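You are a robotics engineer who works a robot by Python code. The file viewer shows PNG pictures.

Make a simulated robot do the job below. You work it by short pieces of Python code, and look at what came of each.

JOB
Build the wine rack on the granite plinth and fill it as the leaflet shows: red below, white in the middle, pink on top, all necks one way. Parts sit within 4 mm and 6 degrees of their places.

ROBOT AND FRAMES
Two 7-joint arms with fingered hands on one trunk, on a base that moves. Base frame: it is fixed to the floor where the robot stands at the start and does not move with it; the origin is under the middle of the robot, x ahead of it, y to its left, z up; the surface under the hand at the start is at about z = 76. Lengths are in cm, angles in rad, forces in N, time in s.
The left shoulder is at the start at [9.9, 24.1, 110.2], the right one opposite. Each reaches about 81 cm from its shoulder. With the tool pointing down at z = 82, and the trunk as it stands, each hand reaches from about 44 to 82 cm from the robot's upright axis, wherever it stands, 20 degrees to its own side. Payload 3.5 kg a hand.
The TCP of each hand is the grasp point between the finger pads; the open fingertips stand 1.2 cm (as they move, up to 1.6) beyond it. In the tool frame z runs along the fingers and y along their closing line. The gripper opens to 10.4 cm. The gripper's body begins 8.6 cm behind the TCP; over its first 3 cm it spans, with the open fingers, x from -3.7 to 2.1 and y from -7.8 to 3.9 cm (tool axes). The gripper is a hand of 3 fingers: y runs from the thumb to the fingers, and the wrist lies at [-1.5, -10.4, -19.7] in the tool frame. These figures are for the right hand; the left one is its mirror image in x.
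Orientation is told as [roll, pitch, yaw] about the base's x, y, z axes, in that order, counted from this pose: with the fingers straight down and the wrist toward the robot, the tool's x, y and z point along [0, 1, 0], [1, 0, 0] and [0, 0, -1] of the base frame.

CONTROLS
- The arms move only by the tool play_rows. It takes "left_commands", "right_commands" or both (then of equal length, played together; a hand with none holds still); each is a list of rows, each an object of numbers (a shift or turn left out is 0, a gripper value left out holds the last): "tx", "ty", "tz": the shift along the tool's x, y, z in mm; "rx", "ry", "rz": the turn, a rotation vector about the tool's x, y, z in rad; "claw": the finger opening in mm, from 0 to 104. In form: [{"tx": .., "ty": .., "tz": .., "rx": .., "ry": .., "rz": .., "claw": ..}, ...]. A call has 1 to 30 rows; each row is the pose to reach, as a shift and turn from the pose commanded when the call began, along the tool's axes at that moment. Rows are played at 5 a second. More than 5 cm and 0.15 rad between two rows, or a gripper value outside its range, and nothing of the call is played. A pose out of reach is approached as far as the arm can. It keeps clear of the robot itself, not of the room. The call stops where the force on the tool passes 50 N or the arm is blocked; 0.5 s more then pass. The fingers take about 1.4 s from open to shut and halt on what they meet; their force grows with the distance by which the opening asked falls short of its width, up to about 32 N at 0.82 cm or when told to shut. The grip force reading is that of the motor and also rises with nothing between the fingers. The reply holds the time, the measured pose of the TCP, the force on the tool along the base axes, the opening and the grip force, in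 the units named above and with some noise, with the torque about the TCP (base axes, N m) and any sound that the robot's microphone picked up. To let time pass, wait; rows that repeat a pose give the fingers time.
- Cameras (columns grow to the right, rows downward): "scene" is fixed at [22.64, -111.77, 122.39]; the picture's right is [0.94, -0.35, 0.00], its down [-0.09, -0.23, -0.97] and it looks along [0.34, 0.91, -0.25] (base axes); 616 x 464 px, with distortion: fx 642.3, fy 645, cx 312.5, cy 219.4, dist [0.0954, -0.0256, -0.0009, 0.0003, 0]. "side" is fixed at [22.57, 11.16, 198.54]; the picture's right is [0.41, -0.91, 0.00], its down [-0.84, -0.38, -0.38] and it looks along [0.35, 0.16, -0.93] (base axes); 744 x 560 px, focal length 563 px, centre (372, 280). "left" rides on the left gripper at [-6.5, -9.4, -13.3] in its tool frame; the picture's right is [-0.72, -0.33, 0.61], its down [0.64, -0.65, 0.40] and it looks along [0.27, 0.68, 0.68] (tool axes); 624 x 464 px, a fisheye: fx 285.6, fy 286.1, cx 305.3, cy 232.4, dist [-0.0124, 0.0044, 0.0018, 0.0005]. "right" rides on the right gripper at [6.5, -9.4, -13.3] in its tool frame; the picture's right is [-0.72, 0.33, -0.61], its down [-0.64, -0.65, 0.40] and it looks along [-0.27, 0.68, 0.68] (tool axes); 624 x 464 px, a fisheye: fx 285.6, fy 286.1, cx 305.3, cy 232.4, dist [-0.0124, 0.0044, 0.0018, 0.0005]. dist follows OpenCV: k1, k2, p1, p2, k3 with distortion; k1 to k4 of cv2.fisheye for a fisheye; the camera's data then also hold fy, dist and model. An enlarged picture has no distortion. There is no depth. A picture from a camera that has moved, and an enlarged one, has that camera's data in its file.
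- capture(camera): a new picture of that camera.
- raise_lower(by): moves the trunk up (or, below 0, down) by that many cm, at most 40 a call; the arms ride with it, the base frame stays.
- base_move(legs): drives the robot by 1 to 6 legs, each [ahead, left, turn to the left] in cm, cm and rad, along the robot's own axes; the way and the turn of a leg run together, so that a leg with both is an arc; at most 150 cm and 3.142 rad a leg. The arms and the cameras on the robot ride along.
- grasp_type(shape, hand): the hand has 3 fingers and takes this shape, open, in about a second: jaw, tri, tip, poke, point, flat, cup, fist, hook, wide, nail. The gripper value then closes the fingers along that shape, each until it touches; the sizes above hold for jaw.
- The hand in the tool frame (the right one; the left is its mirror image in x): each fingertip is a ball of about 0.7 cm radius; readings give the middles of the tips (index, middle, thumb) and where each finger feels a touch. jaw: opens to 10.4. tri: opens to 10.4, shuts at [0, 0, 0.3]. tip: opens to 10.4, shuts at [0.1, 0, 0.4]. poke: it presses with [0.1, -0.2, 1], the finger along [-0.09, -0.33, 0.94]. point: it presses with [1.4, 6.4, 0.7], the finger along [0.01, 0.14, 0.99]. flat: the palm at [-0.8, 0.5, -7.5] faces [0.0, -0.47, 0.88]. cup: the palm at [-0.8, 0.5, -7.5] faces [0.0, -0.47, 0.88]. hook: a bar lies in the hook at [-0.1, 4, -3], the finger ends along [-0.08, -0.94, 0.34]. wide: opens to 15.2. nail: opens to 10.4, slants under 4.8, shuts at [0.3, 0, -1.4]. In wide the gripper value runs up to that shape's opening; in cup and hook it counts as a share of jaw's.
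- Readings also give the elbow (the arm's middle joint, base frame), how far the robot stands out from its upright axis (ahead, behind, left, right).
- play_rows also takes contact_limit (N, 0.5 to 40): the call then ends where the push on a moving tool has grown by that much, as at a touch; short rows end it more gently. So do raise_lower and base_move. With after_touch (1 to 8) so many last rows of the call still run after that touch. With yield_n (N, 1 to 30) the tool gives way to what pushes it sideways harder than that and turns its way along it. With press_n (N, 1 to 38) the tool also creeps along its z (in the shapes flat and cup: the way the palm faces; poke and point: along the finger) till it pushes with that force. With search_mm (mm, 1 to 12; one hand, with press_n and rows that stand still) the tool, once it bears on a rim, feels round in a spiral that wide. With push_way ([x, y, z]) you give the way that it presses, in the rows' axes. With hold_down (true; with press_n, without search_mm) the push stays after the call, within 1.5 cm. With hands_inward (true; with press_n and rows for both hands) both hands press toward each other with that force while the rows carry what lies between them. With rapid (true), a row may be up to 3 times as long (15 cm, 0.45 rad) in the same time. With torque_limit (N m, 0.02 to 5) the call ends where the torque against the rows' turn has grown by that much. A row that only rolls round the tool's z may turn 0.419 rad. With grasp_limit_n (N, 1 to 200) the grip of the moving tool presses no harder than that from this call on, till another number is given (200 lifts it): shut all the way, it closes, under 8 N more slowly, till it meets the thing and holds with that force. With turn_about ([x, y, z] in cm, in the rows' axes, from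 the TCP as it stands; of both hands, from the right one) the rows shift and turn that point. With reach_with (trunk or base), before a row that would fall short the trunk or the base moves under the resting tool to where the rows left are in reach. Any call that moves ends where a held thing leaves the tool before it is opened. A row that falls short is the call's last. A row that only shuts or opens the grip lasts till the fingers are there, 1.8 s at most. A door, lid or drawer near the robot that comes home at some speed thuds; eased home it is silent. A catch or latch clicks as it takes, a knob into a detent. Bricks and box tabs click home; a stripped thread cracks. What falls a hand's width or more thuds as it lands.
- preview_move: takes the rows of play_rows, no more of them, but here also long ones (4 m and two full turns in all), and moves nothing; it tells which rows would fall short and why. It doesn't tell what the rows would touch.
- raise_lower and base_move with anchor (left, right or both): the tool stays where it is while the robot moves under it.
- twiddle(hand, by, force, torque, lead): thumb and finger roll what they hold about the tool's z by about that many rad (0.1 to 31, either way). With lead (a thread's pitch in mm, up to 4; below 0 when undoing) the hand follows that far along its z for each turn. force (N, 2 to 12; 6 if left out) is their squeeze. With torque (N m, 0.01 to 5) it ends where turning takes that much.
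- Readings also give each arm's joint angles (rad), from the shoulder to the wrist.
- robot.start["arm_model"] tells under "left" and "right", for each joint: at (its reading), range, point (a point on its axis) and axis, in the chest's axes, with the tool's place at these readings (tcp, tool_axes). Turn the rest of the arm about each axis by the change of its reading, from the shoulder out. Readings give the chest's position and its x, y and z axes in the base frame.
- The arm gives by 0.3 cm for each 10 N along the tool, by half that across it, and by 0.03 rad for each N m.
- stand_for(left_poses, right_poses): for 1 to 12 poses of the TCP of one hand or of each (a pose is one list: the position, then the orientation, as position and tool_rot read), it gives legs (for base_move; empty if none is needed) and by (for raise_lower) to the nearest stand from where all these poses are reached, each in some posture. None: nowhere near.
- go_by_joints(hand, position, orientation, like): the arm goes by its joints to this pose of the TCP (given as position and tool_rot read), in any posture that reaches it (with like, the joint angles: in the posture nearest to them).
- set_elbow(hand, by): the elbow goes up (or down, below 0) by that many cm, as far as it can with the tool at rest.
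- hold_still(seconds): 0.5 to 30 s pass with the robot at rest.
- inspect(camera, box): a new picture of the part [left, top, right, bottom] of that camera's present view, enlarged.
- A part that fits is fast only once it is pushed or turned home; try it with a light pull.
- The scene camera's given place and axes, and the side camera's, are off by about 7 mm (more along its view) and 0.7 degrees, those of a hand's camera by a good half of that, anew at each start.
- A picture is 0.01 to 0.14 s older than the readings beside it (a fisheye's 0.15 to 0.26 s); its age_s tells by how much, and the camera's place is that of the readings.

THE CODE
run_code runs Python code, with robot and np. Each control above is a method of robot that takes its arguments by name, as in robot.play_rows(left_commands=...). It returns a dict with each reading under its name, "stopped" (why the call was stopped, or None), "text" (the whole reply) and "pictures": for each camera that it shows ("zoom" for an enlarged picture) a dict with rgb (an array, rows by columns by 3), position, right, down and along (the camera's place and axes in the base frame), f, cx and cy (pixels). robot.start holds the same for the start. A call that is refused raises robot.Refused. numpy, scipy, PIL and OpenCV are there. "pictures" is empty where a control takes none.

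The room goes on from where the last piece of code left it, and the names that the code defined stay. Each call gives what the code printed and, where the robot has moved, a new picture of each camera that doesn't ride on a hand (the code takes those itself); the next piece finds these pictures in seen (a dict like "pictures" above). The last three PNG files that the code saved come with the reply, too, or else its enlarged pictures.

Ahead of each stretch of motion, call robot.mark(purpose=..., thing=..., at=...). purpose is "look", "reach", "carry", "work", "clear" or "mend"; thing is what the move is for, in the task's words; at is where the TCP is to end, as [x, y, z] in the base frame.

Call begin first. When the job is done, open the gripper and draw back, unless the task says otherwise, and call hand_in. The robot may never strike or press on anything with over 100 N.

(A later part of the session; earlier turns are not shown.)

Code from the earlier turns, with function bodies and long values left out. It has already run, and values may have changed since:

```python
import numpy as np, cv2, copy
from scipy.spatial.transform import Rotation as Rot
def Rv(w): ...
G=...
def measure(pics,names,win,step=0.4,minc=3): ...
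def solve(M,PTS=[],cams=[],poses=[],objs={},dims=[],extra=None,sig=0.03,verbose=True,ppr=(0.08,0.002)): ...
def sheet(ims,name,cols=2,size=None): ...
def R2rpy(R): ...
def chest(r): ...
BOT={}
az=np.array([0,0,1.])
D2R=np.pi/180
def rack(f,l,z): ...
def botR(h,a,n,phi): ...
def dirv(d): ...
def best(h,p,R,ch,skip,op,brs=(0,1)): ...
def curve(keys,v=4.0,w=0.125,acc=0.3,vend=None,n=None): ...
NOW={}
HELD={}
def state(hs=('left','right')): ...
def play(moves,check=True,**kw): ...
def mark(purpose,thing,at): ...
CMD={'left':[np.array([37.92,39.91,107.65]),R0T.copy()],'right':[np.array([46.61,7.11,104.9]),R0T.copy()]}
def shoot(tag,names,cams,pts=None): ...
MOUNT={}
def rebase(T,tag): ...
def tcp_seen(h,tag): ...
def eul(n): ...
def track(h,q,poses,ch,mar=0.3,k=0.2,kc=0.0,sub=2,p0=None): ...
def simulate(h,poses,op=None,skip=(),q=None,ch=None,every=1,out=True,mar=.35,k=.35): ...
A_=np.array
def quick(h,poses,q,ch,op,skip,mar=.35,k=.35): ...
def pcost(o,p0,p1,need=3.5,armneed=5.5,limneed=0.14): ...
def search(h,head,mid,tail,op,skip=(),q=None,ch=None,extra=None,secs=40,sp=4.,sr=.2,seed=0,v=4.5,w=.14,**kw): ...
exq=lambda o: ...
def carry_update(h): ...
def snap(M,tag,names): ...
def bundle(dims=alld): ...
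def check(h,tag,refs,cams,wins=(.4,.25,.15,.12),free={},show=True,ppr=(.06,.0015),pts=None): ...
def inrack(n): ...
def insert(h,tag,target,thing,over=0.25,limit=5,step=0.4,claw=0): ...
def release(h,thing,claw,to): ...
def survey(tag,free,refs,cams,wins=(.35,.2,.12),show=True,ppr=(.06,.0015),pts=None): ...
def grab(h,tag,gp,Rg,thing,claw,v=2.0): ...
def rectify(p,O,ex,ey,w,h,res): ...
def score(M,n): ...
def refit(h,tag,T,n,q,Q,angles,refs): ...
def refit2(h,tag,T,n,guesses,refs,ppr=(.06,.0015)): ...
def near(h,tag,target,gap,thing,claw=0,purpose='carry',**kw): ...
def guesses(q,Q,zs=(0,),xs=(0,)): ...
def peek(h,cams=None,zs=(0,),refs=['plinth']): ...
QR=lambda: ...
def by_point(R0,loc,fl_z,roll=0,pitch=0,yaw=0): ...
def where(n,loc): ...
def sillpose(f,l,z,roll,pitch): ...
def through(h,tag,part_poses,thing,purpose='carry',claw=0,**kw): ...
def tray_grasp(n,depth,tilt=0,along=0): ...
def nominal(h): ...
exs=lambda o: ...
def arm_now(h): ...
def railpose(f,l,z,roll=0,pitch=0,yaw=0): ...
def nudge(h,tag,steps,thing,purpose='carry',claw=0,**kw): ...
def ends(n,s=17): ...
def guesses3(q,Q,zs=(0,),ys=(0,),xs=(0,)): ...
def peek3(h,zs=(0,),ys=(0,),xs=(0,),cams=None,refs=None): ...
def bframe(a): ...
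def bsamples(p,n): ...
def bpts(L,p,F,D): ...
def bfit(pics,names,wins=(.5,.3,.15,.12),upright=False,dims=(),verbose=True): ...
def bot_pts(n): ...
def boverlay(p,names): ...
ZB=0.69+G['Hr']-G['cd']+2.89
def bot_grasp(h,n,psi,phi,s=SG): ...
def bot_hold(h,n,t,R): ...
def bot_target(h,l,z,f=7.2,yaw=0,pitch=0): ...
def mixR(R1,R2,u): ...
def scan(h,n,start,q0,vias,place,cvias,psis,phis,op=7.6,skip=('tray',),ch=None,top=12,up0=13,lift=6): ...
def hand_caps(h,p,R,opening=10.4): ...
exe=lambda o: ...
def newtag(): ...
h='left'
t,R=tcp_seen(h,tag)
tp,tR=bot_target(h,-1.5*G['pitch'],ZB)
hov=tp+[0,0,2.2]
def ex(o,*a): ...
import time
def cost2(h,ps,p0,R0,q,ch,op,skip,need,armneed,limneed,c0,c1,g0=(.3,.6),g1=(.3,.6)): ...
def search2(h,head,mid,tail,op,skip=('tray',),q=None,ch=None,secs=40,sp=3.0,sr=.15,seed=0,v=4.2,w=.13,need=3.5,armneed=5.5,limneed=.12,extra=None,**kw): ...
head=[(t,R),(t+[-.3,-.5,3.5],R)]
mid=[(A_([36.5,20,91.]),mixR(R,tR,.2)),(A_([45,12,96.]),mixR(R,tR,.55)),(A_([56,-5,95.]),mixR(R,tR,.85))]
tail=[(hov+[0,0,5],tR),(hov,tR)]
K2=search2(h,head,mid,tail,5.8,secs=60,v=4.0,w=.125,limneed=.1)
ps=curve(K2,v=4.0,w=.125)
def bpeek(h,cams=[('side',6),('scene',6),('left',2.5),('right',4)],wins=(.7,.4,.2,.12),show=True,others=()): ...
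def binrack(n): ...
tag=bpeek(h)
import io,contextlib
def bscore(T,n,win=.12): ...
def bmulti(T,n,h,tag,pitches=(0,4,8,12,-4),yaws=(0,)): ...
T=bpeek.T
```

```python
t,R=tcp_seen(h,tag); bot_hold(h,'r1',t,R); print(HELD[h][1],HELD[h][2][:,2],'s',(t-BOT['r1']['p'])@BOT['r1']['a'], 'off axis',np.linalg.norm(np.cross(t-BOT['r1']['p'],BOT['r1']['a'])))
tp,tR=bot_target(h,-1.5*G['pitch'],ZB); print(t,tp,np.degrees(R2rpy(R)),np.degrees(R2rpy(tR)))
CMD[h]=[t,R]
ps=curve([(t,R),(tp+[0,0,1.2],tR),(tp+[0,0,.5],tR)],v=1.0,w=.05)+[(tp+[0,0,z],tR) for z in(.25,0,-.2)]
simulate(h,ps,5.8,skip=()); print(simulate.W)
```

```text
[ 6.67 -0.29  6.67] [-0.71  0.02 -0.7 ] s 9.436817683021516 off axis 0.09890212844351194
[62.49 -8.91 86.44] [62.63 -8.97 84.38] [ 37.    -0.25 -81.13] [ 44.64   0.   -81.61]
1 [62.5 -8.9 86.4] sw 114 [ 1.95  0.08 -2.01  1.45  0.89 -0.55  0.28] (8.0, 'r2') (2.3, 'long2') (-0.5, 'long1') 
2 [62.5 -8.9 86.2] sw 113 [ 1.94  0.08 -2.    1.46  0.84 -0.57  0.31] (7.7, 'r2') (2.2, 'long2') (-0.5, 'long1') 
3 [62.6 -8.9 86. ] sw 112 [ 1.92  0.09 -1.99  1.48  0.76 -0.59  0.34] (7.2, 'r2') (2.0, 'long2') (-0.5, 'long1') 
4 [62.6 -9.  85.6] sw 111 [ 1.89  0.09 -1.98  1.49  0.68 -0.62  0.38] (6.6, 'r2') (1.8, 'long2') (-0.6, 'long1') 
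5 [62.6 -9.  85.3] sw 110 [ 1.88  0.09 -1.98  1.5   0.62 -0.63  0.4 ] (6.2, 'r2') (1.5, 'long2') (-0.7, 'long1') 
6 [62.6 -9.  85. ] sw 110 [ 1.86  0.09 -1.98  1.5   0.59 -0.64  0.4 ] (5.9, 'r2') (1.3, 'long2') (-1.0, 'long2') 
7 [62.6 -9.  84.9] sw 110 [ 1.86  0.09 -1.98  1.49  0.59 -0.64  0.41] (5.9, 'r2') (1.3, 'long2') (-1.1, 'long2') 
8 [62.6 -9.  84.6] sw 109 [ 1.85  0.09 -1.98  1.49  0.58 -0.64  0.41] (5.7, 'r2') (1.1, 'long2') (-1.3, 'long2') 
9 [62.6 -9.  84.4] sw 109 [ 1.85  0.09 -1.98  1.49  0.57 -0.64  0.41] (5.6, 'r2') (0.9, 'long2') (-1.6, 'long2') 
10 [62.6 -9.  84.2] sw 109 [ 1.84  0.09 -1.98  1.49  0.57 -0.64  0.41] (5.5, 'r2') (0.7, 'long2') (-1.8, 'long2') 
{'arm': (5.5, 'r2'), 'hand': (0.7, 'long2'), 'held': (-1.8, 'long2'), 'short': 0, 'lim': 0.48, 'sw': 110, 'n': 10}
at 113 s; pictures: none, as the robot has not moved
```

```python
mark('carry','red bottle',tp)
r=play({h:(ps,0)},contact_limit=5); state([h]); print(NOW.get(h+'_touch'),NOW[h+'_fingertips'])
def bpeek(h,cams=[('side',6),('scene',6),('left',2.5),('right',4)],pitches=(0,4,8,-4),show=True,n=None):
    n=n or HELD[h][0]
    if h in HELD: carry_update(h)
    tag=newtag(); T=shoot(tag,[],cams,pts=bot_pts(n)); rebase(T,tag)
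    poses=sorted(set(p['pose'] for p in T if p['cam'] in MOUNT)); bmulti(T,n,h,tag,pitches)
    for win in(.3,.2,.12):
        M=measure(T,bpeek.refs,win); solve(M,poses=poses,objs={},ppr=(.06,.0015),verbose=win<.15)
    bfit(T,[n],wins=(.25,.15,.12)); binrack(n)
    if h in HELD:
        t,R=tcp_seen(h,tag); bot_hold(h,n,t,R); a=HELD[h][2][:,2]
        print('in hand: tilt %.1f, s %.2f'%(np.degrees(np.arctan2(-a[2],abs(a[0]))),(t-BOT[n]['p'])@BOT[n]['a']),'off axis',np.round(-HELD[h][1]+(HELD[h][1]@a)*a,2))
    if show: sheet([boverlay(p,[n]) for p in T][:9],'a.png',3,size=.7)
    bpeek.T=T; return tag
bpeek.refs=['plinth','sillA','sillB','long1','long2']
tag=bpeek(h)
```

```text
left pos [62.58 -8.97 84.5 ] rpy [ 44.29   0.29 -81.47] | cmd err [0. 0. 0.] [0. 0. 0.] | fk-pos [0.22 0.21 0.08] 
   F [0.0, 0.4, -5.0] M [-0.05, -0.01, 0.02] grip 4.27 32.0 q [1.852, 0.091, -1.976, 1.485, 0.593, -0.644, 0.394] sw 110
t 115.9 chest [8.29, 0.07, 110.17] lean 13.1 base [0.15, 0.03, 0.0] stopped: stopped in row 10 (left hand): the force on the tool changed by as much as was asked; the commanded pose now lies on the row's line, as far along as the tool got
[[-0.55, 2.71, 0.35], [1.18, 2.8, 0.42], [0.05, -2.89, 0.33]] [[-0.64, 3.04, 0.51], [1.12, 3.12, 0.36], [0.01, -3.29, 0.24]]
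[(193, 293), (196, 289), (84, 135), (191, 302)]
   {'side123': (109, 0.02), 'scene123': (240, 0.013), 'left123': (215, 0.016), 'right123': (241, 0.021)}
r1 [71.92 -7.43 84.46] [-0.99 -0.16  0.  ] sd [0.01 0.01 0.01 0.01 0.01] {'side': (77, 91), 'scene': (70, 77), 'left': (68, 74), 'right': (62, 83)}
r1 base [  7.18 -12.9    6.34] rear rail [-12.87   6.35] front rail [-12.77   6.36] yaw -0.6 pitch 0.1
in hand: tilt 44.4, s 9.47 off axis [-0.05  0.01  0.06]
at 116 s; pictures: scene, side, a.png
```

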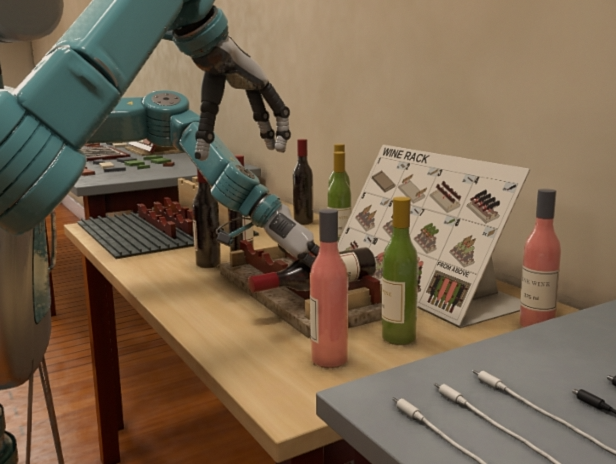

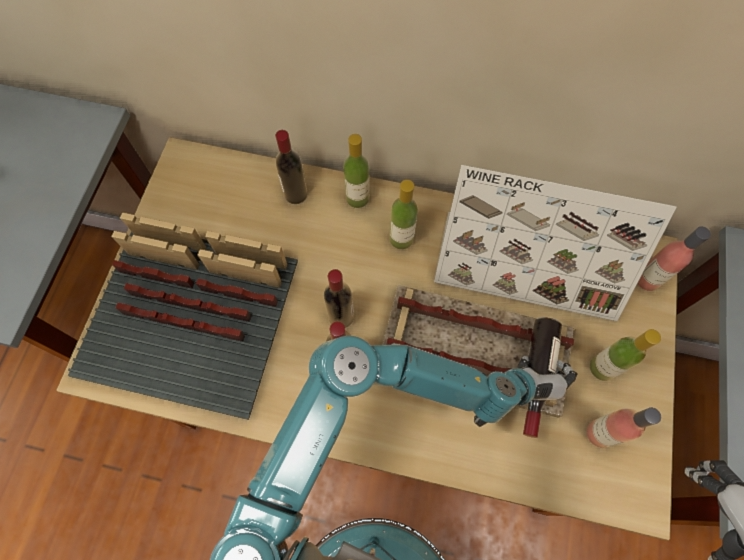

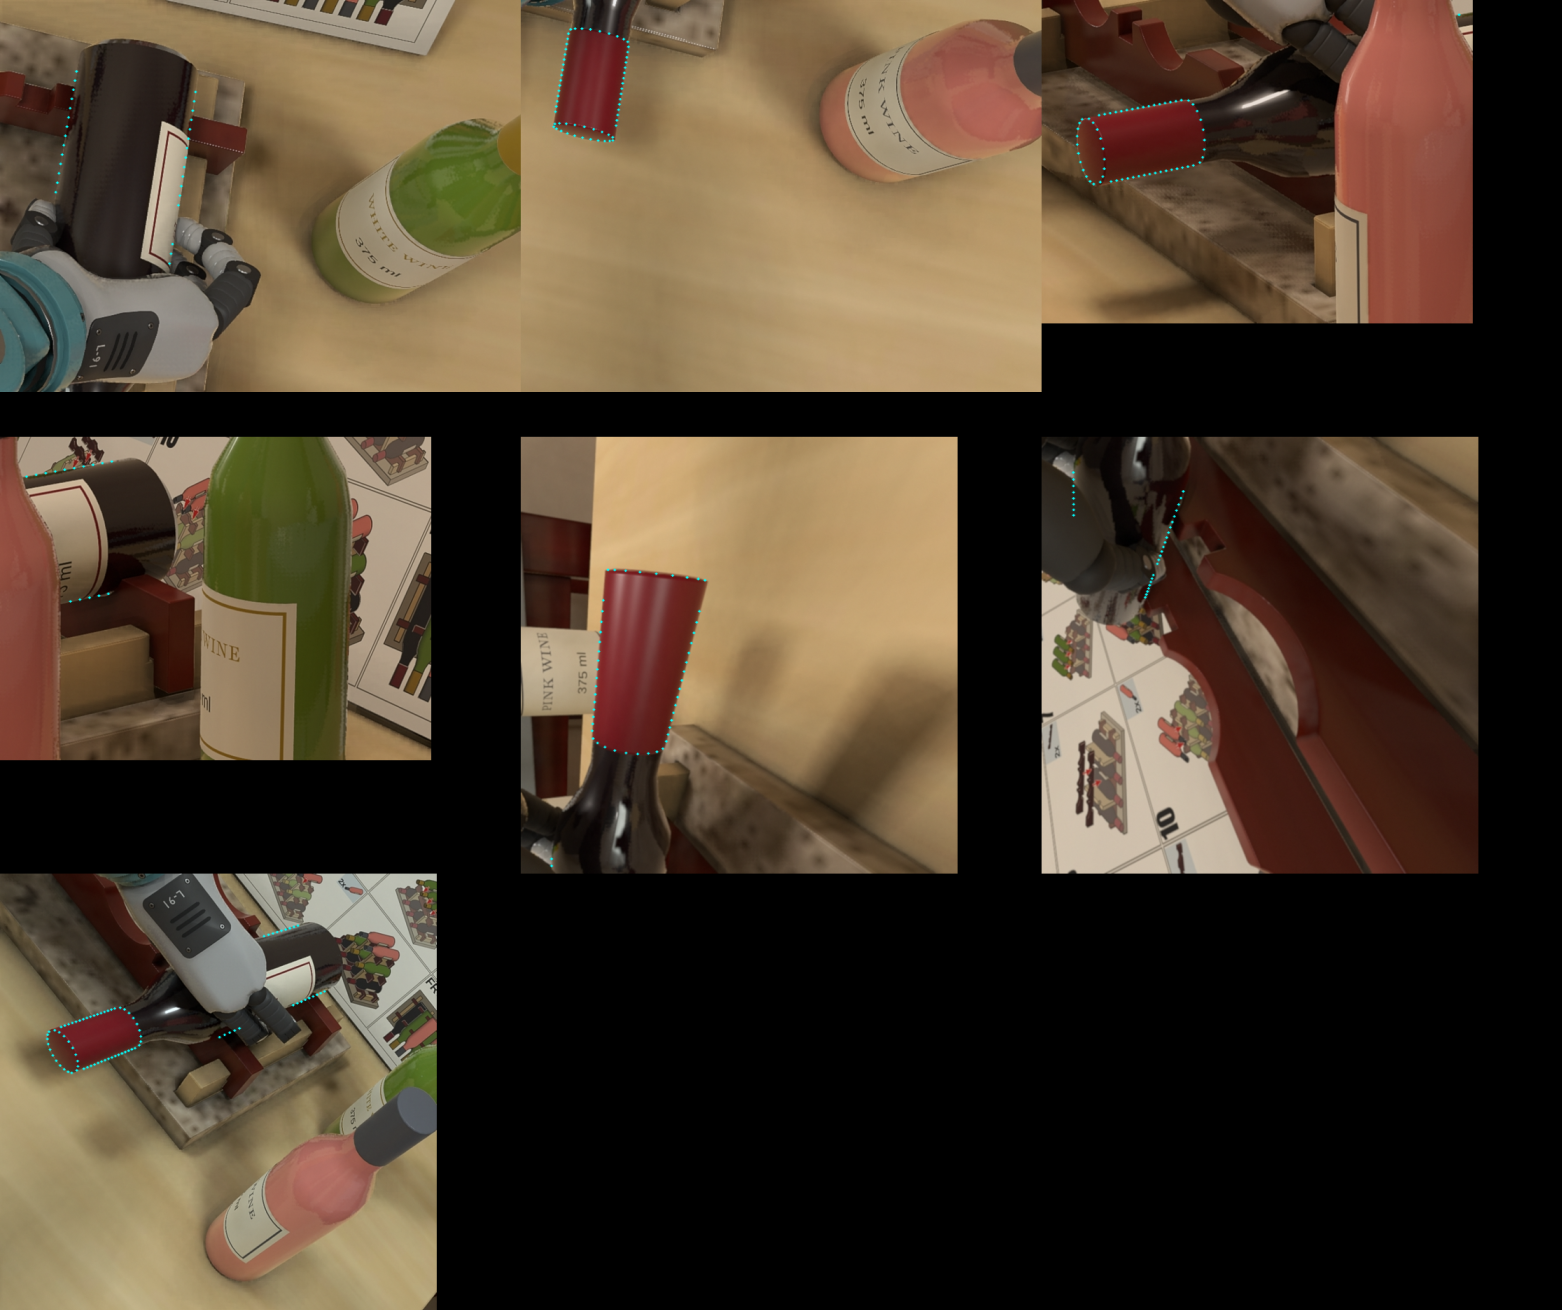

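```python
SG=8.75
def bot_grasp(h,n,psi,phi,s=None): return BOT[n]['p']+[0,0,s or SG],botR(h,az,dirv(psi),phi)
t,R=tcp_seen(h,tag); H1=HELD.pop(h); q0=np.array(NOW[h+'_joint angles'])
t0=time.time()
scan(h,'r2',(t,R),q0,[(46,8,104,.3),(36,30,106,.7)],(-.5*G['pitch'],ZB),[(46,20,96,.3),(54,6,98,.7)],psis=range(-90,-35,10),phis=(25,32,39),op=7.2,top=14,up0=10)
print(time.time()-t0)
```

```text
-0.1 39 -90 lim 0.02 0.22 dq 0.19 0.25 hand -0.2 arm 7.7 12.8 body 7.3 12.1 [ 1.95  1.51 -2.21  1.93  2.67 -0.31 -0.32] [ 2.03  0.33 -2.07  1.71  0.76 -0.54  0.37]
-0.2 39 -80 lim -0.05 0.13 dq 0.20 0.15 hand 0.5 arm 7.7 14.5 body 6.5 12.0 [ 1.97  1.58 -2.25  2.07  1.97 -0.11  0.42] [ 2.03  0.33 -2.08  1.71  0.75 -0.53  0.38]
-0.47 39 -70 lim -0.12 0.04 dq 0.21 0.23 hand 0.6 arm 7.7 14.9 body 5.8 11.8 [ 2.16  1.62 -2.45  2.19  0.29 -0.21  2.15] [ 2.06  0.32 -2.11  1.71  0.74 -0.51  0.42]
-0.78 39 -60 lim -0.19 -0.04 dq 0.20 0.21 hand 0.6 arm 7.7 15.7 body 4.9 10.9 [ 2.05  1.61 -2.39  2.31 -0.04 -0.47  2.55] [ 2.13  0.27 -2.21  1.71  0.68 -0.46  0.56]
-1.09 39 -50 lim -0.27 -0.12 dq 0.22 0.18 hand 0.6 arm 7.7 15.7 body 4.0 10.3 [ 1.89  1.55 -2.29  2.4  -0.14 -0.76  2.75] [ 2.16  0.24 -2.26  1.71  0.64 -0.43  0.65]
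-1.11 32 -90 lim -0.23 -0.15 dq 0.19 0.28 hand -0.2 arm 7.7 10.6 body 8.0 12.6 [ 1.76  1.5  -2.09  1.86  3.09 -0.39 -0.68] [ 1.97  0.36 -1.96  1.63  1.09 -0.54  0.05]
-1.41 39 -40 lim -0.35 -0.18 dq 0.23 0.15 hand 0.6 arm 7.7 15.7 body 3.3 10.0 [ 1.78  1.44 -2.22  2.47 -0.14 -1.07  2.88] [ 2.18  0.23 -2.28  1.71  0.62 -0.41  0.7 ]
-1.42 32 -40 lim -0.35 -0.16 dq 0.24 0.16 hand 0.6 arm 7.7 13.6 body 3.7 8.5 [ 1.71  1.45 -2.24  2.44 -0.37 -1.04  3.07] [ 2.25  0.17 -2.38  1.63  0.94 -0.23  0.55]
-1.61 25 -60 lim -0.40 -0.37 dq 0.28 0.15 hand 0.6 arm 7.7 11.4 body 6.1 6.4 [ 2.78  2.1  -2.96  2.2   0.57 -0.27  1.69] [ 2.37 -0.   -2.62  1.53  0.6   0.08  1.17]
-1.63 32 -60 lim -0.41 -0.36 dq 0.22 0.26 hand 0.6 arm 7.7 13.6 body 5.4 8.3 [ 2.72  1.89 -2.97  2.26  0.21 -0.36  2.14] [ 2.26  0.16 -2.39  1.63  0.92 -0.22  0.59]
-1.68 32 -70 lim -0.38 -0.30 dq 0.31 0.33 hand 0.6 arm 7.7 13.6 body 6.3 10.4 [ 2.68  1.77 -2.95  2.14  0.73 -0.12  1.66] [ 2.16  0.25 -2.23  1.63  1.07 -0.35  0.29]
-1.71 25 -50 lim -0.41 -0.39 dq 0.25 0.30 hand 0.6 arm 7.7 11.1 body 5.2 7.1 [ 2.82  2.31 -2.97  2.31  0.28 -0.49  1.84] [ 2.36  0.02 -2.59  1.53  0.22  0.07  1.53]
-2.14 25 -90 lim -0.48 -0.41 dq 0.19 0.24 hand -0.2 arm 7.6 8.3 body 8.5 13.1 [ 1.54  1.47 -1.92  1.79  3.33 -0.5  -0.87] [ 1.87  0.37 -1.8   1.53  1.36 -0.64 -0.24]
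-2.16 32 -50 lim -0.53 -0.49 dq 0.23 0.22 hand 0.6 arm 7.7 13.6 body 4.6 7.9 [ 2.79  1.9  -3.1   2.36 -0.08 -0.62  2.45] [ 2.31  0.1  -2.47  1.63  0.71 -0.16  0.87]
1.4113781452178955
at 116 s; pictures: none, as the robot has not moved
```

```python
ch=chest(NOW)
def table(h,n,psis,phis,ch,op=7.2,skip=()):
    for phi in phis:
        for psi in psis:
            gb,Rb=bot_grasp(h,n,psi,phi); b=best(h,gb,Rb,ch,(n,)+tuple(skip),op)
            if b and b[2] and b[0]>0: print(n,'phi',phi,'psi',psi,'hand %.1f d %.1f'%b[:2],b[2])
table(h,'r2',range(-130,30,10),(30,40,50),ch)
table(h,'r3',range(-130,30,10),(30,40,50),ch,skip=('r2',))
for l in (-.5,.5,1.5):
    for phi in (30,40,50):
        gb,Rb=bot_grasp(h,'r2',-70,phi); bot_hold(h,'r2',gb,Rb); tp,tR=bot_target(h,l*G['pitch'],ZB); HELD.pop(h)
        print(l,phi,best(h,tp,tR,ch,('r2',) if l<0 else ('r2','r3'),6.6))
```

```text
r2 phi 30 psi -100 hand 0.1 d 42.9 {0: [(0, 100)], 1: [(90, 115)]}
r2 phi 30 psi -90 hand 0.1 d 39.7 {0: [(-10, 100)], 1: [(20, 50), (100, 115)]}
r2 phi 30 psi -80 hand 0.5 d 36.5 {0: [(-15, 100)], 1: [(0, 85), (105, 110)]}
r2 phi 30 psi -70 hand 1.2 d 33.4 {0: [(-15, 100), (110, 110)], 1: [(-10, 110)]}
r2 phi 30 psi -60 hand 1.7 d 30.4 {0: [(-15, 105)], 1: [(-15, 85), (105, 110)]}
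r2 phi 30 psi -50 hand 2.0 d 27.8 {0: [(-5, 100)], 1: [(-5, 60), (105, 110)]}
r2 phi 30 psi 0 hand 4.9 d 26.7 {0: [(-10, 45)], 1: [(-10, 45)]}
r2 phi 30 psi 10 hand 5.2 d 29.0 {0: [(-10, 25)], 1: [(-10, 25)]}
r2 phi 30 psi 20 hand 4.8 d 31.7 {0: [(-5, 10)], 1: [(-5, 10)]}
r2 phi 40 psi -110 hand 0.3 d 43.7 {0: [(10, 105)], 1: [(90, 115)]}
r2 phi 40 psi -100 hand 0.2 d 40.7 {0: [(0, 105)], 1: [(100, 110)]}
r2 phi 40 psi -90 hand 0.1 d 37.6 {0: [(-5, 105)], 1: [(15, 85)]}
r2 phi 40 psi -80 hand 0.5 d 34.5 {0: [(-15, 105)], 1: [(0, 105)]}
r2 phi 40 psi -70 hand 1.2 d 31.5 {0: [(-15, 105)], 1: [(-10, 100)]}
r2 phi 40 psi -60 hand 1.7 d 28.7 {0: [(-15, 105)], 1: [(-15, 85)]}
r2 phi 40 psi -50 hand 2.0 d 26.4 {0: [(-15, 105)], 1: [(-15, 60)]}
r2 phi 40 psi 0 hand 4.8 d 26.4 {0: [(-5, 30), (120, 120)], 1: [(-5, 30), (120, 120)]}
r2 phi 40 psi 10 hand 5.2 d 28.7 {0: [(-5, 10), (125, 125)], 1: [(-5, 10), (125, 125)]}
r2 phi 40 psi 20 hand 4.8 d 31.5 {0: [(-10, 0), (125, 130)], 1: [(-10, 0), (125, 130)]}
r2 phi 50 psi -110 hand 0.6 d 41.2 {0: [(10, 110)], 1: [(100, 110)]}
r2 phi 50 psi -100 hand 0.4 d 38.3 {0: [(5, 105)], 1: [(50, 65)]}
r2 phi 50 psi -90 hand 0.2 d 35.4 {0: [(0, 105)], 1: [(15, 105)]}
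r2 phi 50 psi -80 hand 0.5 d 32.6 {0: [(-10, 100)], 1: [(0, 100)]}
r2 phi 50 psi -70 hand 1.1 d 29.9 {0: [(-15, 100)], 1: [(-10, 100)]}
r2 phi 50 psi -60 hand 1.6 d 27.5 {0: [(-15, 100)], 1: [(-15, 95)]}
r2 phi 50 psi 0 hand 4.8 d 27.1 {0: [(-10, 10), (110, 120)], 1: [(-10, 10), (110, 120)]}
r2 phi 50 psi 10 hand 5.2 d 29.4 {0: [(-10, 0), (115, 125)], 1: [(-10, 0), (115, 125)]}
r2 phi 50 psi 20 hand 4.8 d 32.0 {0: [(-10, -10), (120, 130)], 1: [(-10, -10), (120, 130)]}
r3 phi 30 psi -110 hand 0.7 d 55.8 {0: [(-10, 95)], 1: [(-10, 135)]}
r3 phi 30 psi -100 hand 2.2 d 52.6 {0: [(-15, 95)], 1: [(70, 130)]}
r3 phi 30 psi -90 hand 4.0 d 49.2 {0: [(-15, 95)], 1: [(90, 125)]}
r3 phi 30 psi -80 hand 4.9 d 45.9 {0: [(-15, 95), (120, 120)], 1: [(25, 55), (100, 120)]}
r3 phi 30 psi -70 hand 5.6 d 42.6 {0: [(-10, 100), (110, 115)], 1: [(-5, 90), (105, 115)]}
r3 phi 30 psi -60 hand 6.5 d 39.4 {0: [(-15, 100), (110, 115)], 1: [(-15, 95), (105, 115)]}
r3 phi 30 psi -50 hand 6.6 d 36.7 {0: [(-15, 100)], 1: [(-15, 75), (110, 115)]}
r3 phi 30 psi -40 hand 6.6 d 34.5 {0: [(-15, 100)], 1: [(-15, 40)]}
r3 phi 30 psi -30 hand 6.6 d 33.0 {0: [(-15, 95)]}
r3 phi 30 psi -20 hand 6.6 d 32.3 {0: [(-15, 85)]}
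r3 phi 30 psi -10 hand 6.6 d 32.6 {0: [(-15, 80), (115, 120)], 1: [(-15, 35)]}
r3 phi 30 psi 0 hand 6.6 d 33.8 {0: [(-15, 75), (110, 120)], 1: [(-15, 50)]}
r3 phi 30 psi 10 hand 6.6 d 35.8 {0: [(-15, 60), (105, 125)], 1: [(-15, 50), (110, 125)]}
r3 phi 30 psi 20 hand 6.0 d 38.3 {0: [(-15, 30), (120, 130)], 1: [(-15, 30), (120, 130)]}
r3 phi 40 psi -110 hand 3.1 d 53.6 {0: [(-5, 100)], 1: [(-5, 130)]}
r3 phi 40 psi -100 hand 4.3 d 50.5 {0: [(-15, 100)], 1: [(-15, -15), (85, 125)]}
r3 phi 40 psi -90 hand 5.7 d 47.3 {0: [(-15, 105)], 1: [(100, 120)]}
r3 phi 40 psi -80 hand 6.3 d 44.1 {0: [(-15, 105)], 1: [(15, 85), (110, 115)]}
r3 phi 40 psi -70 hand 6.7 d 41.0 {0: [(-10, 110)], 1: [(-5, 115)]}
r3 phi 40 psi -60 hand 6.7 d 38.2 {0: [(-15, 110)], 1: [(-15, 105)]}
r3 phi 40 psi -50 hand 6.7 d 35.7 {0: [(-15, 110)], 1: [(-15, 85)]}
r3 phi 40 psi -40 hand 6.7 d 33.8 {0: [(-15, 110)]}
r3 phi 40 psi -30 hand 6.7 d 32.6 {0: [(-15, 105)]}
r3 phi 40 psi -20 hand 6.7 d 32.2 {0: [(-15, 95)]}
r3 phi 40 psi -10 hand 6.7 d 32.7 {0: [(-15, 90)], 1: [(-15, 10)]}
r3 phi 40 psi 0 hand 6.7 d 34.1 {0: [(-15, 80), (115, 120)], 1: [(-15, 30), (105, 120)]}
r3 phi 40 psi 10 hand 6.7 d 36.1 {0: [(-15, 40), (110, 125)], 1: [(-15, 40), (95, 125)]}
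r3 phi 40 psi 20 hand 6.6 d 38.6 {0: [(-15, 20), (110, 130)], 1: [(-15, 20), (110, 130)]}
r3 phi 50 psi -120 hand 5.1 d 54.0 {0: [(5, 105)], 1: [(5, 130)]}
r3 phi 50 psi -110 hand 5.6 d 51.2 {0: [(-5, 110)], 1: [(-5, 15), (65, 125)]}
r3 phi 50 psi -100 hand 6.6 d 48.3 {0: [(-10, 110)], 1: [(100, 120)]}
r3 phi 50 psi -90 hand 6.8 d 45.4 {0: [(-15, 115)], 1: [(55, 65), (115, 115)]}
r3 phi 50 psi -80 hand 6.8 d 42.5 {0: [(-15, 115)], 1: [(15, 110)]}
r3 phi 50 psi -70 hand 6.8 d 39.8 {0: [(-15, 110)], 1: [(-5, 110)]}
r3 phi 50 psi -60 hand 6.8 d 37.3 {0: [(-10, 110)], 1: [(-10, 110)]}
r3 phi 50 psi -50 hand 6.8 d 35.3 {0: [(-15, 110)], 1: [(5, 105)]}
r3 phi 50 psi -40 hand 6.8 d 33.8 {0: [(-15, 110)], 1: [(55, 95)]}
r3 phi 50 psi -30 hand 6.8 d 33.1 {0: [(-15, 115)]}
r3 phi 50 psi -20 hand 6.8 d 33.0 {0: [(-15, 110)], 1: [(100, 115)]}
r3 phi 50 psi -10 hand 6.8 d 33.8 {0: [(-15, 100)], 1: [(-15, 10), (95, 120)]}
r3 phi 50 psi 0 hand 6.8 d 35.2 {0: [(-15, 90)], 1: [(-15, 25), (85, 125)]}
r3 phi 50 psi 10 hand 6.8 d 37.2 {0: [(-15, 20), (125, 125)], 1: [(-15, 20), (95, 125)]}
r3 phi 50 psi 20 hand 6.8 d 39.7 {0: [(-15, 5), (115, 130)], 1: [(-15, 5), (105, 130)]}
-0.5 30 (0.0, np.float64(44.92308233135656), {0: [(-5, 140)], 1: [(10, 80), (125, 140)]})
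-0.5 40 (0.0, np.float64(42.773525583161344), {0: [(-5, 140)], 1: [(20, 70), (105, 130)]})
-0.5 50 (-0.1, np.float64(41.2145946350928), {0: [(-5, 140)]})
0.5 30 (1.5, np.float64(41.35101449667973), {0: [(-15, 135)], 1: [(-5, 95), (130, 135)]})
0.5 40 (1.4, np.float64(39.005096648619336), {0: [(-15, 130)], 1: [(0, 80), (110, 120)]})
0.5 50 (1.3, np.float64(37.288951241484334), {0: [(-15, 10), (25, 130)], 1: [(10, 10), (25, 70)]})
1.5 30 (1.5, np.float64(39.33001662697337), {0: [(-15, 125)], 1: [(-15, 120)]})
1.5 40 (1.4, np.float64(36.85568304266684), {0: [(-15, 0), (15, 125)], 1: [(-15, 0), (15, 95), (115, 120)]})
1.5 50 (1.3, np.float64(35.03440726861497), {0: [(-15, 125)], 1: [(-15, 85)]})
at 116 s; pictures: none, as the robot has not moved
```

```python
def plan_reach(h,n,psi,phi,start,mids,q=None,ch=None,op=7.0,up=5,back=5,rise=4,secs=40,head=None,**kw):
    gb,Rb=bot_grasp(h,n,psi,phi); t,R=start
    mid=[(A_(m[:3],float),mixR(R,Rb,m[3])) for m in mids]
    K=search2(h,head or [(t,R),(t+[0,0,up],R)],mid,[(gb-dirv(psi)*back+[0,0,rise],Rb),(gb,Rb)],op,q=q,ch=ch,secs=secs,**kw)
    return K,gb,Rb
def plan_carry(h,n,gb,Rb,l,z,mids,q=None,ch=None,hover=2.2,secs=40,lift=(0,0,3.5),drop=5,**kw):
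    tp,tR=bot_target(h,l,z); hov=tp+[0,0,hover]
    mid=[(A_(m[:3],float),mixR(Rb,tR,m[3])) for m in mids]
    return search2(h,[(gb,Rb),(gb+lift,Rb)],mid,[(hov+[0,0,drop],tR),(hov,tR)],5.2,q=q,ch=ch,secs=secs,v=4.0,w=.125,**kw),tp
K,gb,Rb=plan_reach(h,'r2',-72,38,(t,R),[(52,2,101,.2),(42,24,110,.6),(42,39,100,.9)],secs=70,limneed=.15,v=4.5,w=.14)
ps=curve(K,v=4.5,w=.14); q1=simulate(h,ps,7.0,skip=()); print(simulate.W)
```

```text
cost 54.2 -> 14.8 in 117 rounds {'hand': 0.5, 'held': 99, 'arm': 7.2, 'body': 9.6} {'hand': 0.5, 'held': 99, 'arm': 12.4, 'body': 22.9}
   via [65.9 -9.5 96.8] [ 18. -23. -48.]
   via [ 59.7  33.7 115.3] [-62. -42.  33.]
   via [44.6 44.2 87. ] [-51.  -2.  18.]
1 [62.6 -8.9 85.3] sw 109 [ 1.87  0.09 -1.97  1.5   0.61 -0.65  0.39] (6.0, 'r2') (0.5, 'r1') 
2 [62.8 -8.9 87.4] sw 109 [ 1.9   0.11 -1.95  1.52  0.66 -0.66  0.4 ] (6.8, 'r2') (1.2, 'r1') 
3 [63.1 -8.6 89.9] sw 107 [ 1.92  0.15 -1.89  1.54  0.68 -0.68  0.46] (7.1, 'r2') (2.7, 'r1') 
4 [63.5 -7.9 92. ] sw 104 [ 1.91  0.2  -1.83  1.57  0.66 -0.7   0.55] (6.9, 'r2') (4.4, 'r1') 
5 [63.8 -6.8 93.9] sw 100 [ 1.9   0.26 -1.77  1.62  0.63 -0.73  0.64] (6.6, 'r2') (6.0, 'r1') 
6 [64.  -5.2 95.6] sw 97 [ 1.87  0.34 -1.7   1.67  0.59 -0.75  0.74] (6.6, 'r2') (7.9, 'r1') 
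7 [64.1 -3.3 97.3] sw 93 [ 1.84  0.42 -1.64  1.74  0.55 -0.77  0.85] (6.2, 'r2') (9.9, 'r1') 
8 [64.  -0.8 99. ] sw 90 [ 1.81  0.52 -1.57  1.82  0.51 -0.78  0.95] (5.8, 'r2') (12.4, 'r1') 
9 [ 63.8   2.3 100.8] sw 87 [ 1.77  0.63 -1.51  1.9   0.47 -0.78  1.05] (6.1, 'r2') (14.0, 'r2') 
10 [ 63.4   5.7 102.6] sw 84 [ 1.73  0.75 -1.44  1.98  0.44 -0.77  1.15] (6.8, 'r2') (11.8, 'r2') 
11 [ 62.8   9.6 104.2] sw 82 [ 1.68  0.87 -1.37  2.05  0.41 -0.74  1.25] (7.3, 'r2') (9.9, 'r2') 
12 [ 62.1  13.7 105.7] sw 81 [ 1.63  1.01 -1.29  2.11  0.4  -0.7   1.36] (7.1, 'r2') (8.4, 'r2') 
13 [ 61.3  17.9 106.9] sw 81 [ 1.57  1.14 -1.23  2.15  0.38 -0.63  1.48] (6.8, 'r2') (7.5, 'r2') 
14 [ 60.2  22.2 107.6] sw 82 [ 1.51  1.28 -1.17  2.18  0.37 -0.55  1.61] (7.6, 'r2') (7.4, 'r2') 
15 [ 58.9  26.5 107.8] sw 84 [ 1.44  1.42 -1.13  2.19  0.35 -0.45  1.76] (9.3, 'r2') (6.6, 'r2') 
16 [ 57.3  30.5 106.9] sw 89 [ 1.38  1.57 -1.13  2.19  0.31 -0.33  1.94] (11.8, 'r2') (5.0, 'r2') 
17 [ 55.3  34.  105. ] sw 94 [ 1.36  1.69 -1.19  2.17  0.24 -0.19  2.1 ] (14.6, 'r2') (3.6, 'r2') 
18 [ 53.2  36.8 102.2] sw 98 [ 1.37  1.78 -1.29  2.14  0.23 -0.07  2.17] (17.4, 'r2') (3.5, 'r3') 
19 [51.1 38.8 98.8] sw 103 [ 1.3   1.84 -1.33  2.1   0.25  0.05  2.19] (19.8, 'r2') (3.6, 'r3') 
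20 [49.1 39.9 95. ] sw 109 [ 1.2   1.86 -1.35  2.06  0.25  0.15  2.21] (19.5, 'tray') (5.5, 'r3') 
21 [47.2 39.7 91. ] sw 114 [ 1.08  1.86 -1.34  2.04  0.22  0.2   2.25] (17.2, 'tray') (5.0, 'r3') 
22 [46.7 36.5 88.3] sw 115 [ 0.96  1.81 -1.27  2.09  0.19  0.12  2.31] (15.6, 'tray') (3.6, 'r3') 
23 [47.2 33.4 87. ] sw 113 [ 0.92  1.74 -1.23  2.14  0.18  0.01  2.32] (14.5, 'tray') (1.8, 'r2') 
24 [47.8 31.3 85.8] sw 111 [ 0.94  1.67 -1.25  2.16  0.16 -0.07  2.32] (13.4, 'tray') (0.7, 'r2') 
25 [48.2 30.  85. ] sw 109 [ 0.98  1.62 -1.3   2.16  0.1  -0.12  2.36] (12.5, 'tray') (0.5, 'r2') 
26 [48.3 29.5 84.6] sw 109 [ 0.99  1.6  -1.31  2.16  0.07 -0.14  2.39] (12.1, 'tray') (0.5, 'r2') 
{'arm': (5.8, 'r2'), 'hand': (0.5, 'r1'), 'held': (99, ''), 'short': 0, 'lim': 0.32, 'sw': 109, 'n': 26}
at 116 s; pictures: none, as the robot has not moved
```

```python
KA=K; qA=q1
bot_hold(h,'r2',gb,Rb)
KcA,tp=plan_carry(h,'r2',gb,Rb,-.5*G['pitch'],ZB,[(46,24,92,.2),(52,12,97,.55),(57,4,96,.85)],q=qA,secs=40)
simulate(h,curve(KcA,v=4.0,w=.125),5.2,q=qA,every=2); print(simulate.W); HELD.pop(h)
K,gb,Rb=plan_reach(h,'r2',-75,38,(t,R),[(50,2,101,.3),(34,18,104,.7),(38,38,98,1)],secs=60,limneed=.15,v=4.5,w=.14,seed=3,sp=2.5,sr=.1)
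ps=curve(K,v=4.5,w=.14); q1=simulate(h,ps,7.0,skip=()); print(simulate.W); KB=K; qB=q1
```

```text
cost 16.7 -> 9.1 in 79 rounds {'hand': 1.7, 'held': -1.1, 'arm': 14.6, 'body': 22.9} {'hand': 1.1, 'held': 0.6, 'arm': 10.5, 'body': 13.9}
   via [43.6 27.6 85.5] [-52.   3.  21.]
   via [ 55.5  19.3 102.8] [ -3. -33. -30.]
   via [59.3  4.6 96. ] [ 23. -22. -61.]
1 [48.3 29.5 85.3] sw 108 [ 0.97  1.61 -1.28  2.18  0.18 -0.14  2.29] (12.9, 'tray') (1.7, 'r3') (-0.4, 'table') 
3 [46.6 27.5 88.2] sw 107 [ 0.96  1.68 -1.21  2.34  0.25 -0.26  2.19] (16.3, 'tray') (3.8, 'r3') (2.5, 'table') 
5 [47.9 25.1 91.3] sw 100 [ 0.95  1.62 -1.04  2.39  0.45 -0.39  1.82] (18.5, 'r3') (4.9, 'r3') (4.1, 'long2') 
7 [50.  23.  94.4] sw 91 [ 1.02  1.5  -0.95  2.38  0.67 -0.51  1.42] (17.1, 'r3') (7.0, 'r3') (3.8, 'long2') 
9 [52.3 20.6 97.2] sw 83 [ 1.16  1.36 -0.93  2.34  0.81 -0.64  1.07] (16.0, 'r3') (9.0, 'r3') (5.3, 'r3') 
11 [54.6 17.6 99.1] sw 77 [ 1.29  1.19 -0.97  2.27  0.87 -0.74  0.79] (15.2, 'r3') (12.1, 'r3') (8.7, 'r3') 
13 [56.7 13.5 99.3] sw 74 [ 1.4   1.01 -1.05  2.19  0.87 -0.82  0.56] (14.9, 'r3') (13.4, 'r3') (10.7, 'long1') 
15 [58.4  8.6 97.6] sw 74 [ 1.48  0.82 -1.16  2.08  0.85 -0.87  0.35] (13.5, 'r3') (12.1, 'long2') (9.7, 'long1') 
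17 [59.8  4.4 95.2] sw 75 [ 1.55  0.65 -1.27  1.95  0.85 -0.9   0.15] (11.3, 'r3') (10.1, 'long2') (8.1, 'long1') 
19 [61.1  1.3 92.3] sw 79 [ 1.6   0.51 -1.38  1.81  0.86 -0.91 -0.05] (10.2, 'r3') (6.7, 'r1') (6.0, 'long1') 
21 [61.8 -0.2 88.5] sw 81 [ 1.59  0.43 -1.46  1.71  0.83 -0.88 -0.16] (10.0, 'r3') (2.4, 'r1') (2.5, 'long1') 
23 [61.9 -0.4 86.5] sw 81 [ 1.56  0.42 -1.48  1.69  0.79 -0.86 -0.16] (9.9, 'r3') (1.1, 'r1') (0.6, 'long2') 
{'arm': (9.9, 'r3'), 'hand': (1.1, 'r1'), 'held': (-0.4, 'table'), 'short': 0, 'lim': 0.12, 'sw': 81, 'n': 23}
cost 226.2 -> 15.6 in 86 rounds {'hand': 0.5, 'held': 99, 'arm': 7.2, 'body': 9.6} {'hand': 0.5, 'held': 99, 'arm': 12.4, 'body': 22.9}
   via [ 64.4 -11.   98.7] [ 32.  -7. -72.]
   via [ 50.4  26.3 114.4] [-11. -22. -31.]
   via [44.4 45.7 92.1] [-42. -10.  35.]
1 [62.6 -8.9 85.2] sw 109 [ 1.87  0.09 -1.97  1.5   0.61 -0.65  0.39] (6.0, 'r2') (0.5, 'r1') 
2 [62.6 -9.  87.3] sw 111 [ 1.92  0.1  -1.96  1.51  0.68 -0.65  0.37] (7.2, 'r2') (1.1, 'r1') 
3 [62.8 -8.9 90.6] sw 112 [ 1.99  0.11 -1.94  1.52  0.81 -0.65  0.35] (9.0, 'r2') (3.3, 'r1') 
4 [62.7 -7.8 94.6] sw 111 [ 2.07  0.17 -1.9   1.55  0.96 -0.66  0.34] (11.0, 'r2') (6.7, 'r1') 
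5 [62.  -5.3 98. ] sw 110 [ 2.12  0.27 -1.85  1.63  1.07 -0.68  0.37] (12.7, 'r2') (9.9, 'r1') 
6 [ 60.9  -2.1 100.7] sw 107 [ 2.17  0.4  -1.81  1.73  1.15 -0.7   0.4 ] (14.5, 'r2') (13.0, 'r1') 
7 [ 59.7   1.4 102.8] sw 105 [ 2.2   0.54 -1.79  1.82  1.22 -0.71  0.43] (15.9, 'r2') (16.3, 'r1') 
8 [ 58.3   5.1 104.6] sw 102 [ 2.23  0.68 -1.76  1.9   1.3  -0.72  0.45] (16.9, 'r2') (19.0, 'r2') 
9 [ 56.9   8.9 106.1] sw 98 [ 2.26  0.82 -1.75  1.98  1.37 -0.73  0.45] (17.5, 'r2') (16.5, 'r2') 
10 [ 55.5  12.9 107.2] sw 94 [ 2.29  0.97 -1.73  2.04  1.45 -0.74  0.45] (18.0, 'r2') (13.3, 'r2') 
11 [ 54.1  16.8 108. ] sw 90 [ 2.31  1.12 -1.72  2.09  1.53 -0.75  0.44] (18.3, 'r2') (10.4, 'r2') 
12 [ 52.6  20.9 108.3] sw 86 [ 2.32  1.27 -1.71  2.13  1.59 -0.77  0.44] (18.9, 'r2') (7.6, 'r2') 
13 [ 51.2  24.8 107.9] sw 82 [ 2.32  1.42 -1.71  2.17  1.62 -0.78  0.46] (19.5, 'r2') (5.5, 'r2') 
14 [ 50.   28.2 106.9] sw 79 [ 2.32  1.55 -1.72  2.2   1.63 -0.79  0.49] (20.0, 'r2') (4.3, 'r2') 
15 [ 49.   31.3 105.4] sw 77 [ 2.3   1.67 -1.73  2.22  1.61 -0.78  0.53] (20.5, 'r2') (3.5, 'r2') 
16 [ 48.1  34.1 103.5] sw 76 [ 2.28  1.78 -1.76  2.24  1.58 -0.75  0.58] (20.8, 'r2') (4.1, 'r2') 
17 [ 47.2  36.5 101.2] sw 77 [ 2.25  1.87 -1.8   2.25  1.54 -0.71  0.65] (21.1, 'r2') (5.0, 'r3') 
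18 [46.6 38.4 98.5] sw 79 [ 2.21  1.95 -1.86  2.25  1.49 -0.65  0.72] (21.2, 'r2') (5.9, 'r3') 
19 [46.1 39.6 95.2] sw 82 [ 2.18  1.99 -1.94  2.24  1.45 -0.58  0.79] (21.0, 'r2') (7.2, 'r3') 
20 [46.1 38.6 91.6] sw 88 [ 2.16  1.96 -2.07  2.19  1.5  -0.47  0.8 ] (19.9, 'r2') (5.3, 'r3') 
21 [46.8 35.7 88.9] sw 93 [ 2.15  1.87 -2.2   2.15  1.59 -0.36  0.76] (17.7, 'mid1') (3.1, 'r3') 
22 [47.4 33.  87.1] sw 98 [ 2.13  1.76 -2.28  2.13  1.6  -0.24  0.78] (15.5, 'mid1') (1.6, 'r2') 
23 [47.9 31.2 85.8] sw 103 [ 2.08  1.68 -2.3   2.13  1.46 -0.15  0.95] (14.1, 'r2') (0.7, 'r2') 
24 [48.2 30.  85. ] sw 105 [ 2.08  1.63 -2.36  2.12  1.11 -0.1   1.31] (13.0, 'r2') (0.5, 'r2') 
25 [48.3 29.5 84.6] sw 106 [ 2.12  1.6  -2.41  2.12  0.82 -0.09  1.6 ] (12.7, 'r2') (0.5, 'r2') 
{'arm': (6.0, 'r2'), 'hand': (0.5, 'r1'), 'held': (99, ''), 'short': 0, 'lim': 0.16, 'sw': 107, 'n': 25}
at 116 s; pictures: none, as the robot has not moved
```

```python
def exw(o,ps): 
    d=np.maximum(0,.25-np.abs(np.asarray(o['Q'])[:,5])); return float((6*d+30*d*d).sum())
res=[]
for psi,mids,seed in ((-58,[(62,-6,98,.25),(52,24,112,.75),(43,40,95,1.0)],1),(-58,[(56,-2,100,.3),(38,18,104,.75),(38,38,96,1.0)],2)):
    K,gb,Rb=plan_reach(h,'r2',psi,38,(t,R),mids,secs=55,limneed=.15,v=4.5,w=.14,seed=seed,extra=exw)
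    ps=curve(K,v=4.5,w=.14); q1=simulate(h,ps,7.0,skip=(),every=2); print(simulate.W); res.append((K,q1))
```

```text
cost 33.7 -> 15.5 in 77 rounds {'hand': 0.5, 'held': 99, 'arm': 7.2, 'body': 9.6} {'hand': 0.5, 'held': 99, 'arm': 12.4, 'body': 22.9}
   via [ 64.3 -10.4  89.9] [ 49.  -9. -81.]
   via [ 62.3  28.9 122.5] [-56. -18.  36.]
   via [40.4 44.5 89.7] [-47.  -1.  38.]
1 [62.6 -8.9 85.3] sw 109 [ 1.87  0.09 -1.97  1.5   0.61 -0.65  0.39] (6.0, 'r2') (0.5, 'r1') 
3 [63.1 -8.2 90.3] sw 107 [ 1.91  0.18 -1.89  1.59  0.59 -0.67  0.46] (6.8, 'r2') (3.0, 'r1') 
5 [63.5 -4.3 94.5] sw 98 [ 1.86  0.37 -1.75  1.74  0.45 -0.72  0.66] (5.9, 'r2') (7.0, 'r1') 
7 [63.5  0.3 98.5] sw 91 [ 1.82  0.55 -1.62  1.88  0.42 -0.76  0.84] (5.7, 'r2') (12.7, 'long2') 
9 [ 63.2   5.2 102.4] sw 87 [ 1.78  0.72 -1.49  1.99  0.43 -0.8   1.01] (7.5, 'r2') (12.9, 'r2') 
11 [ 62.6  10.4 106.1] sw 83 [ 1.77  0.87 -1.38  2.07  0.5  -0.84  1.19] (9.6, 'r2') (12.1, 'r2') 
13 [ 61.7  15.9 109.1] sw 80 [ 1.76  1.02 -1.28  2.13  0.59 -0.87  1.36] (11.7, 'r2') (12.1, 'r2') 
15 [ 60.2  21.7 111.2] sw 79 [ 1.76  1.19 -1.2   2.17  0.72 -0.89  1.52] (13.7, 'r2') (12.5, 'r2') 
17 [ 57.2  28.3 111.1] sw 79 [ 1.74  1.41 -1.16  2.23  0.88 -0.87  1.66] (16.1, 'r2') (9.9, 'r2') 
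19 [ 52.6  34.5 106.7] sw 84 [ 1.66  1.71 -1.22  2.31  1.   -0.71  1.73] (18.1, 'r2') (5.1, 'r2') 
21 [ 48.   38.3 100. ] sw 94 [ 1.58  1.93 -1.39  2.35  0.98 -0.48  1.72] (20.0, 'r2') (4.8, 'r2') 
23 [44.5 38.6 92. ] sw 102 [ 1.61  1.99 -1.71  2.36  0.74 -0.31  1.82] (20.3, 'tray') (5.9, 'r2') 
25 [46.3 33.  87.2] sw 100 [ 1.97  1.82 -2.2   2.35  0.29 -0.41  2.18] (15.0, 'tray') (1.8, 'r2') 
27 [48.1 30.  85. ] sw 105 [ 2.04  1.64 -2.38  2.33 -0.06 -0.49  2.58] (12.9, 'tray') (0.5, 'r2') 
28 [48.3 29.5 84.6] sw 107 [ 1.98  1.6  -2.35  2.32 -0.12 -0.51  2.65] (12.4, 'r2') (0.5, 'r2') 
{'arm': (5.4, 'r2'), 'hand': (0.5, 'r1'), 'held': (99, ''), 'short': 0, 'lim': 0.15, 'sw': 107, 'n': 28}
cost 316.8 -> 16.4 in 80 rounds {'hand': 0.5, 'held': 99, 'arm': 7.2, 'body': 9.6} {'hand': 0.5, 'held': 99, 'arm': 12.4, 'body': 22.9}
   via [ 57.1 -11.2 101.6] [ 32. -26. -33.]
   via [ 57.   29.2 119. ] [-22. -26.   4.]
   via [42.8 44.  90.7] [-45.   0.  41.]
1 [62.5 -8.9 85.3] sw 109 [ 1.87  0.09 -1.97  1.5   0.61 -0.65  0.39] (6.0, 'r2') (0.5, 'r1') 
3 [61.7 -9.  90.3] sw 106 [ 1.92  0.12 -1.88  1.61  0.6  -0.82  0.53] (7.2, 'r2') (3.0, 'r1') 
5 [60.2 -8.  95.4] sw 102 [ 1.94  0.16 -1.76  1.74  0.54 -1.07  0.77] (7.8, 'r2') (7.1, 'r1') 
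7 [58.9 -5.3 99.9] sw 98 [ 1.96  0.22 -1.66  1.87  0.54 -1.29  0.98] (8.6, 'r2') (11.7, 'r1') 
9 [ 57.8   0.3 104.8] sw 94 [ 2.    0.39 -1.53  2.03  0.61 -1.43  1.15] (10.3, 'r2') (18.1, 'r1') 
11 [ 57.1   8.2 108.9] sw 88 [ 2.01  0.66 -1.39  2.16  0.74 -1.43  1.23] (14.6, 'r2') (19.7, 'r2') 
13 [ 56.2  16.8 111.3] sw 81 [ 1.99  0.96 -1.27  2.23  0.9  -1.32  1.24] (19.0, 'r2') (14.1, 'r2') 
15 [ 54.5  25.5 111.2] sw 76 [ 1.93  1.29 -1.19  2.25  1.08 -1.14  1.23] (20.0, 'r2') (9.2, 'r2') 
17 [ 51.6  32.9 107.3] sw 79 [ 1.83  1.61 -1.23  2.3   1.18 -0.92  1.29] (19.7, 'r2') (5.0, 'r2') 
19 [ 48.1  37.6 100.6] sw 88 [ 1.73  1.87 -1.4   2.35  1.13 -0.67  1.41] (19.7, 'r2') (4.7, 'r2') 
21 [45.3 38.5 92.4] sw 97 [ 1.72  1.96 -1.73  2.36  0.85 -0.44  1.68] (20.1, 'r2') (5.3, 'r2') 
23 [46.5 33.  87.3] sw 99 [ 2.01  1.82 -2.22  2.36  0.33 -0.42  2.15] (15.3, 'tray') (1.6, 'r2') 
25 [48.1 30.  85. ] sw 105 [ 2.07  1.64 -2.41  2.33 -0.06 -0.49  2.57] (12.9, 'tray') (0.5, 'r2') 
26 [48.3 29.5 84.6] sw 107 [ 2.01  1.6  -2.37  2.32 -0.12 -0.51  2.65] (12.4, 'r2') (0.5, 'r2') 
{'arm': (6.0, 'r2'), 'hand': (0.5, 'r1'), 'held': (99, ''), 'short': 0, 'lim': 0.15, 'sw': 107, 'n': 26}
at 116 s; pictures: none, as the robot has not moved
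```

```python
KA,qA=res[0]
CMD[h]=[t,R]; mark('clear','red bottle',t)
p1=(t+[0,0,-.12],R)
r=play({h:([p1,p1],[0,63])},check=False); state([h]); print(r.get('left_touch'),NOW[h+'_fingertips'])
tag=bpeek(h,n='r1',pitches=(0,))
```

```text
left pos [62.67 -8.99 84.28] rpy [ 44.46   0.23 -81.42] | cmd err [ 0.1  -0.06  0.01] [ 0.03 -0.16 -0.06] | fk-pos [0.07 0.09 0.17] 
   F [-1.3, 0.2, 0.8] M [0.01, 0.0, -0.02] grip 6.37 0.1 q [1.848, 0.087, -1.977, 1.48, 0.59, -0.641, 0.393] sw 110
t 117.6 chest [8.25, 0.07, 110.18] lean 13.1 base [0.15, 0.03, 0.0] stopped: None
None [[-0.56, 3.97, 0.38], [0.99, 3.9, 0.4], [0.04, -3.98, 0.3]]
[(226, 296)]
   {'side124': (111, 0.022), 'scene124': (238, 0.013), 'left124': (202, 0.017), 'right124': (227, 0.019)}
r1 [71.94 -7.39 84.44] [-0.99 -0.16  0.  ] sd [0.01 0.01 0.01 0.01 0.01] {'side': (78, 98), 'scene': (69, 78), 'left': (61, 64), 'right': (53, 81)}
r1 base [  7.21 -12.86   6.32] rear rail [-12.85   6.33] front rail [-12.77   6.35] yaw -0.4 pitch 0.1
at 118 s; pictures: scene, side, a.png
```

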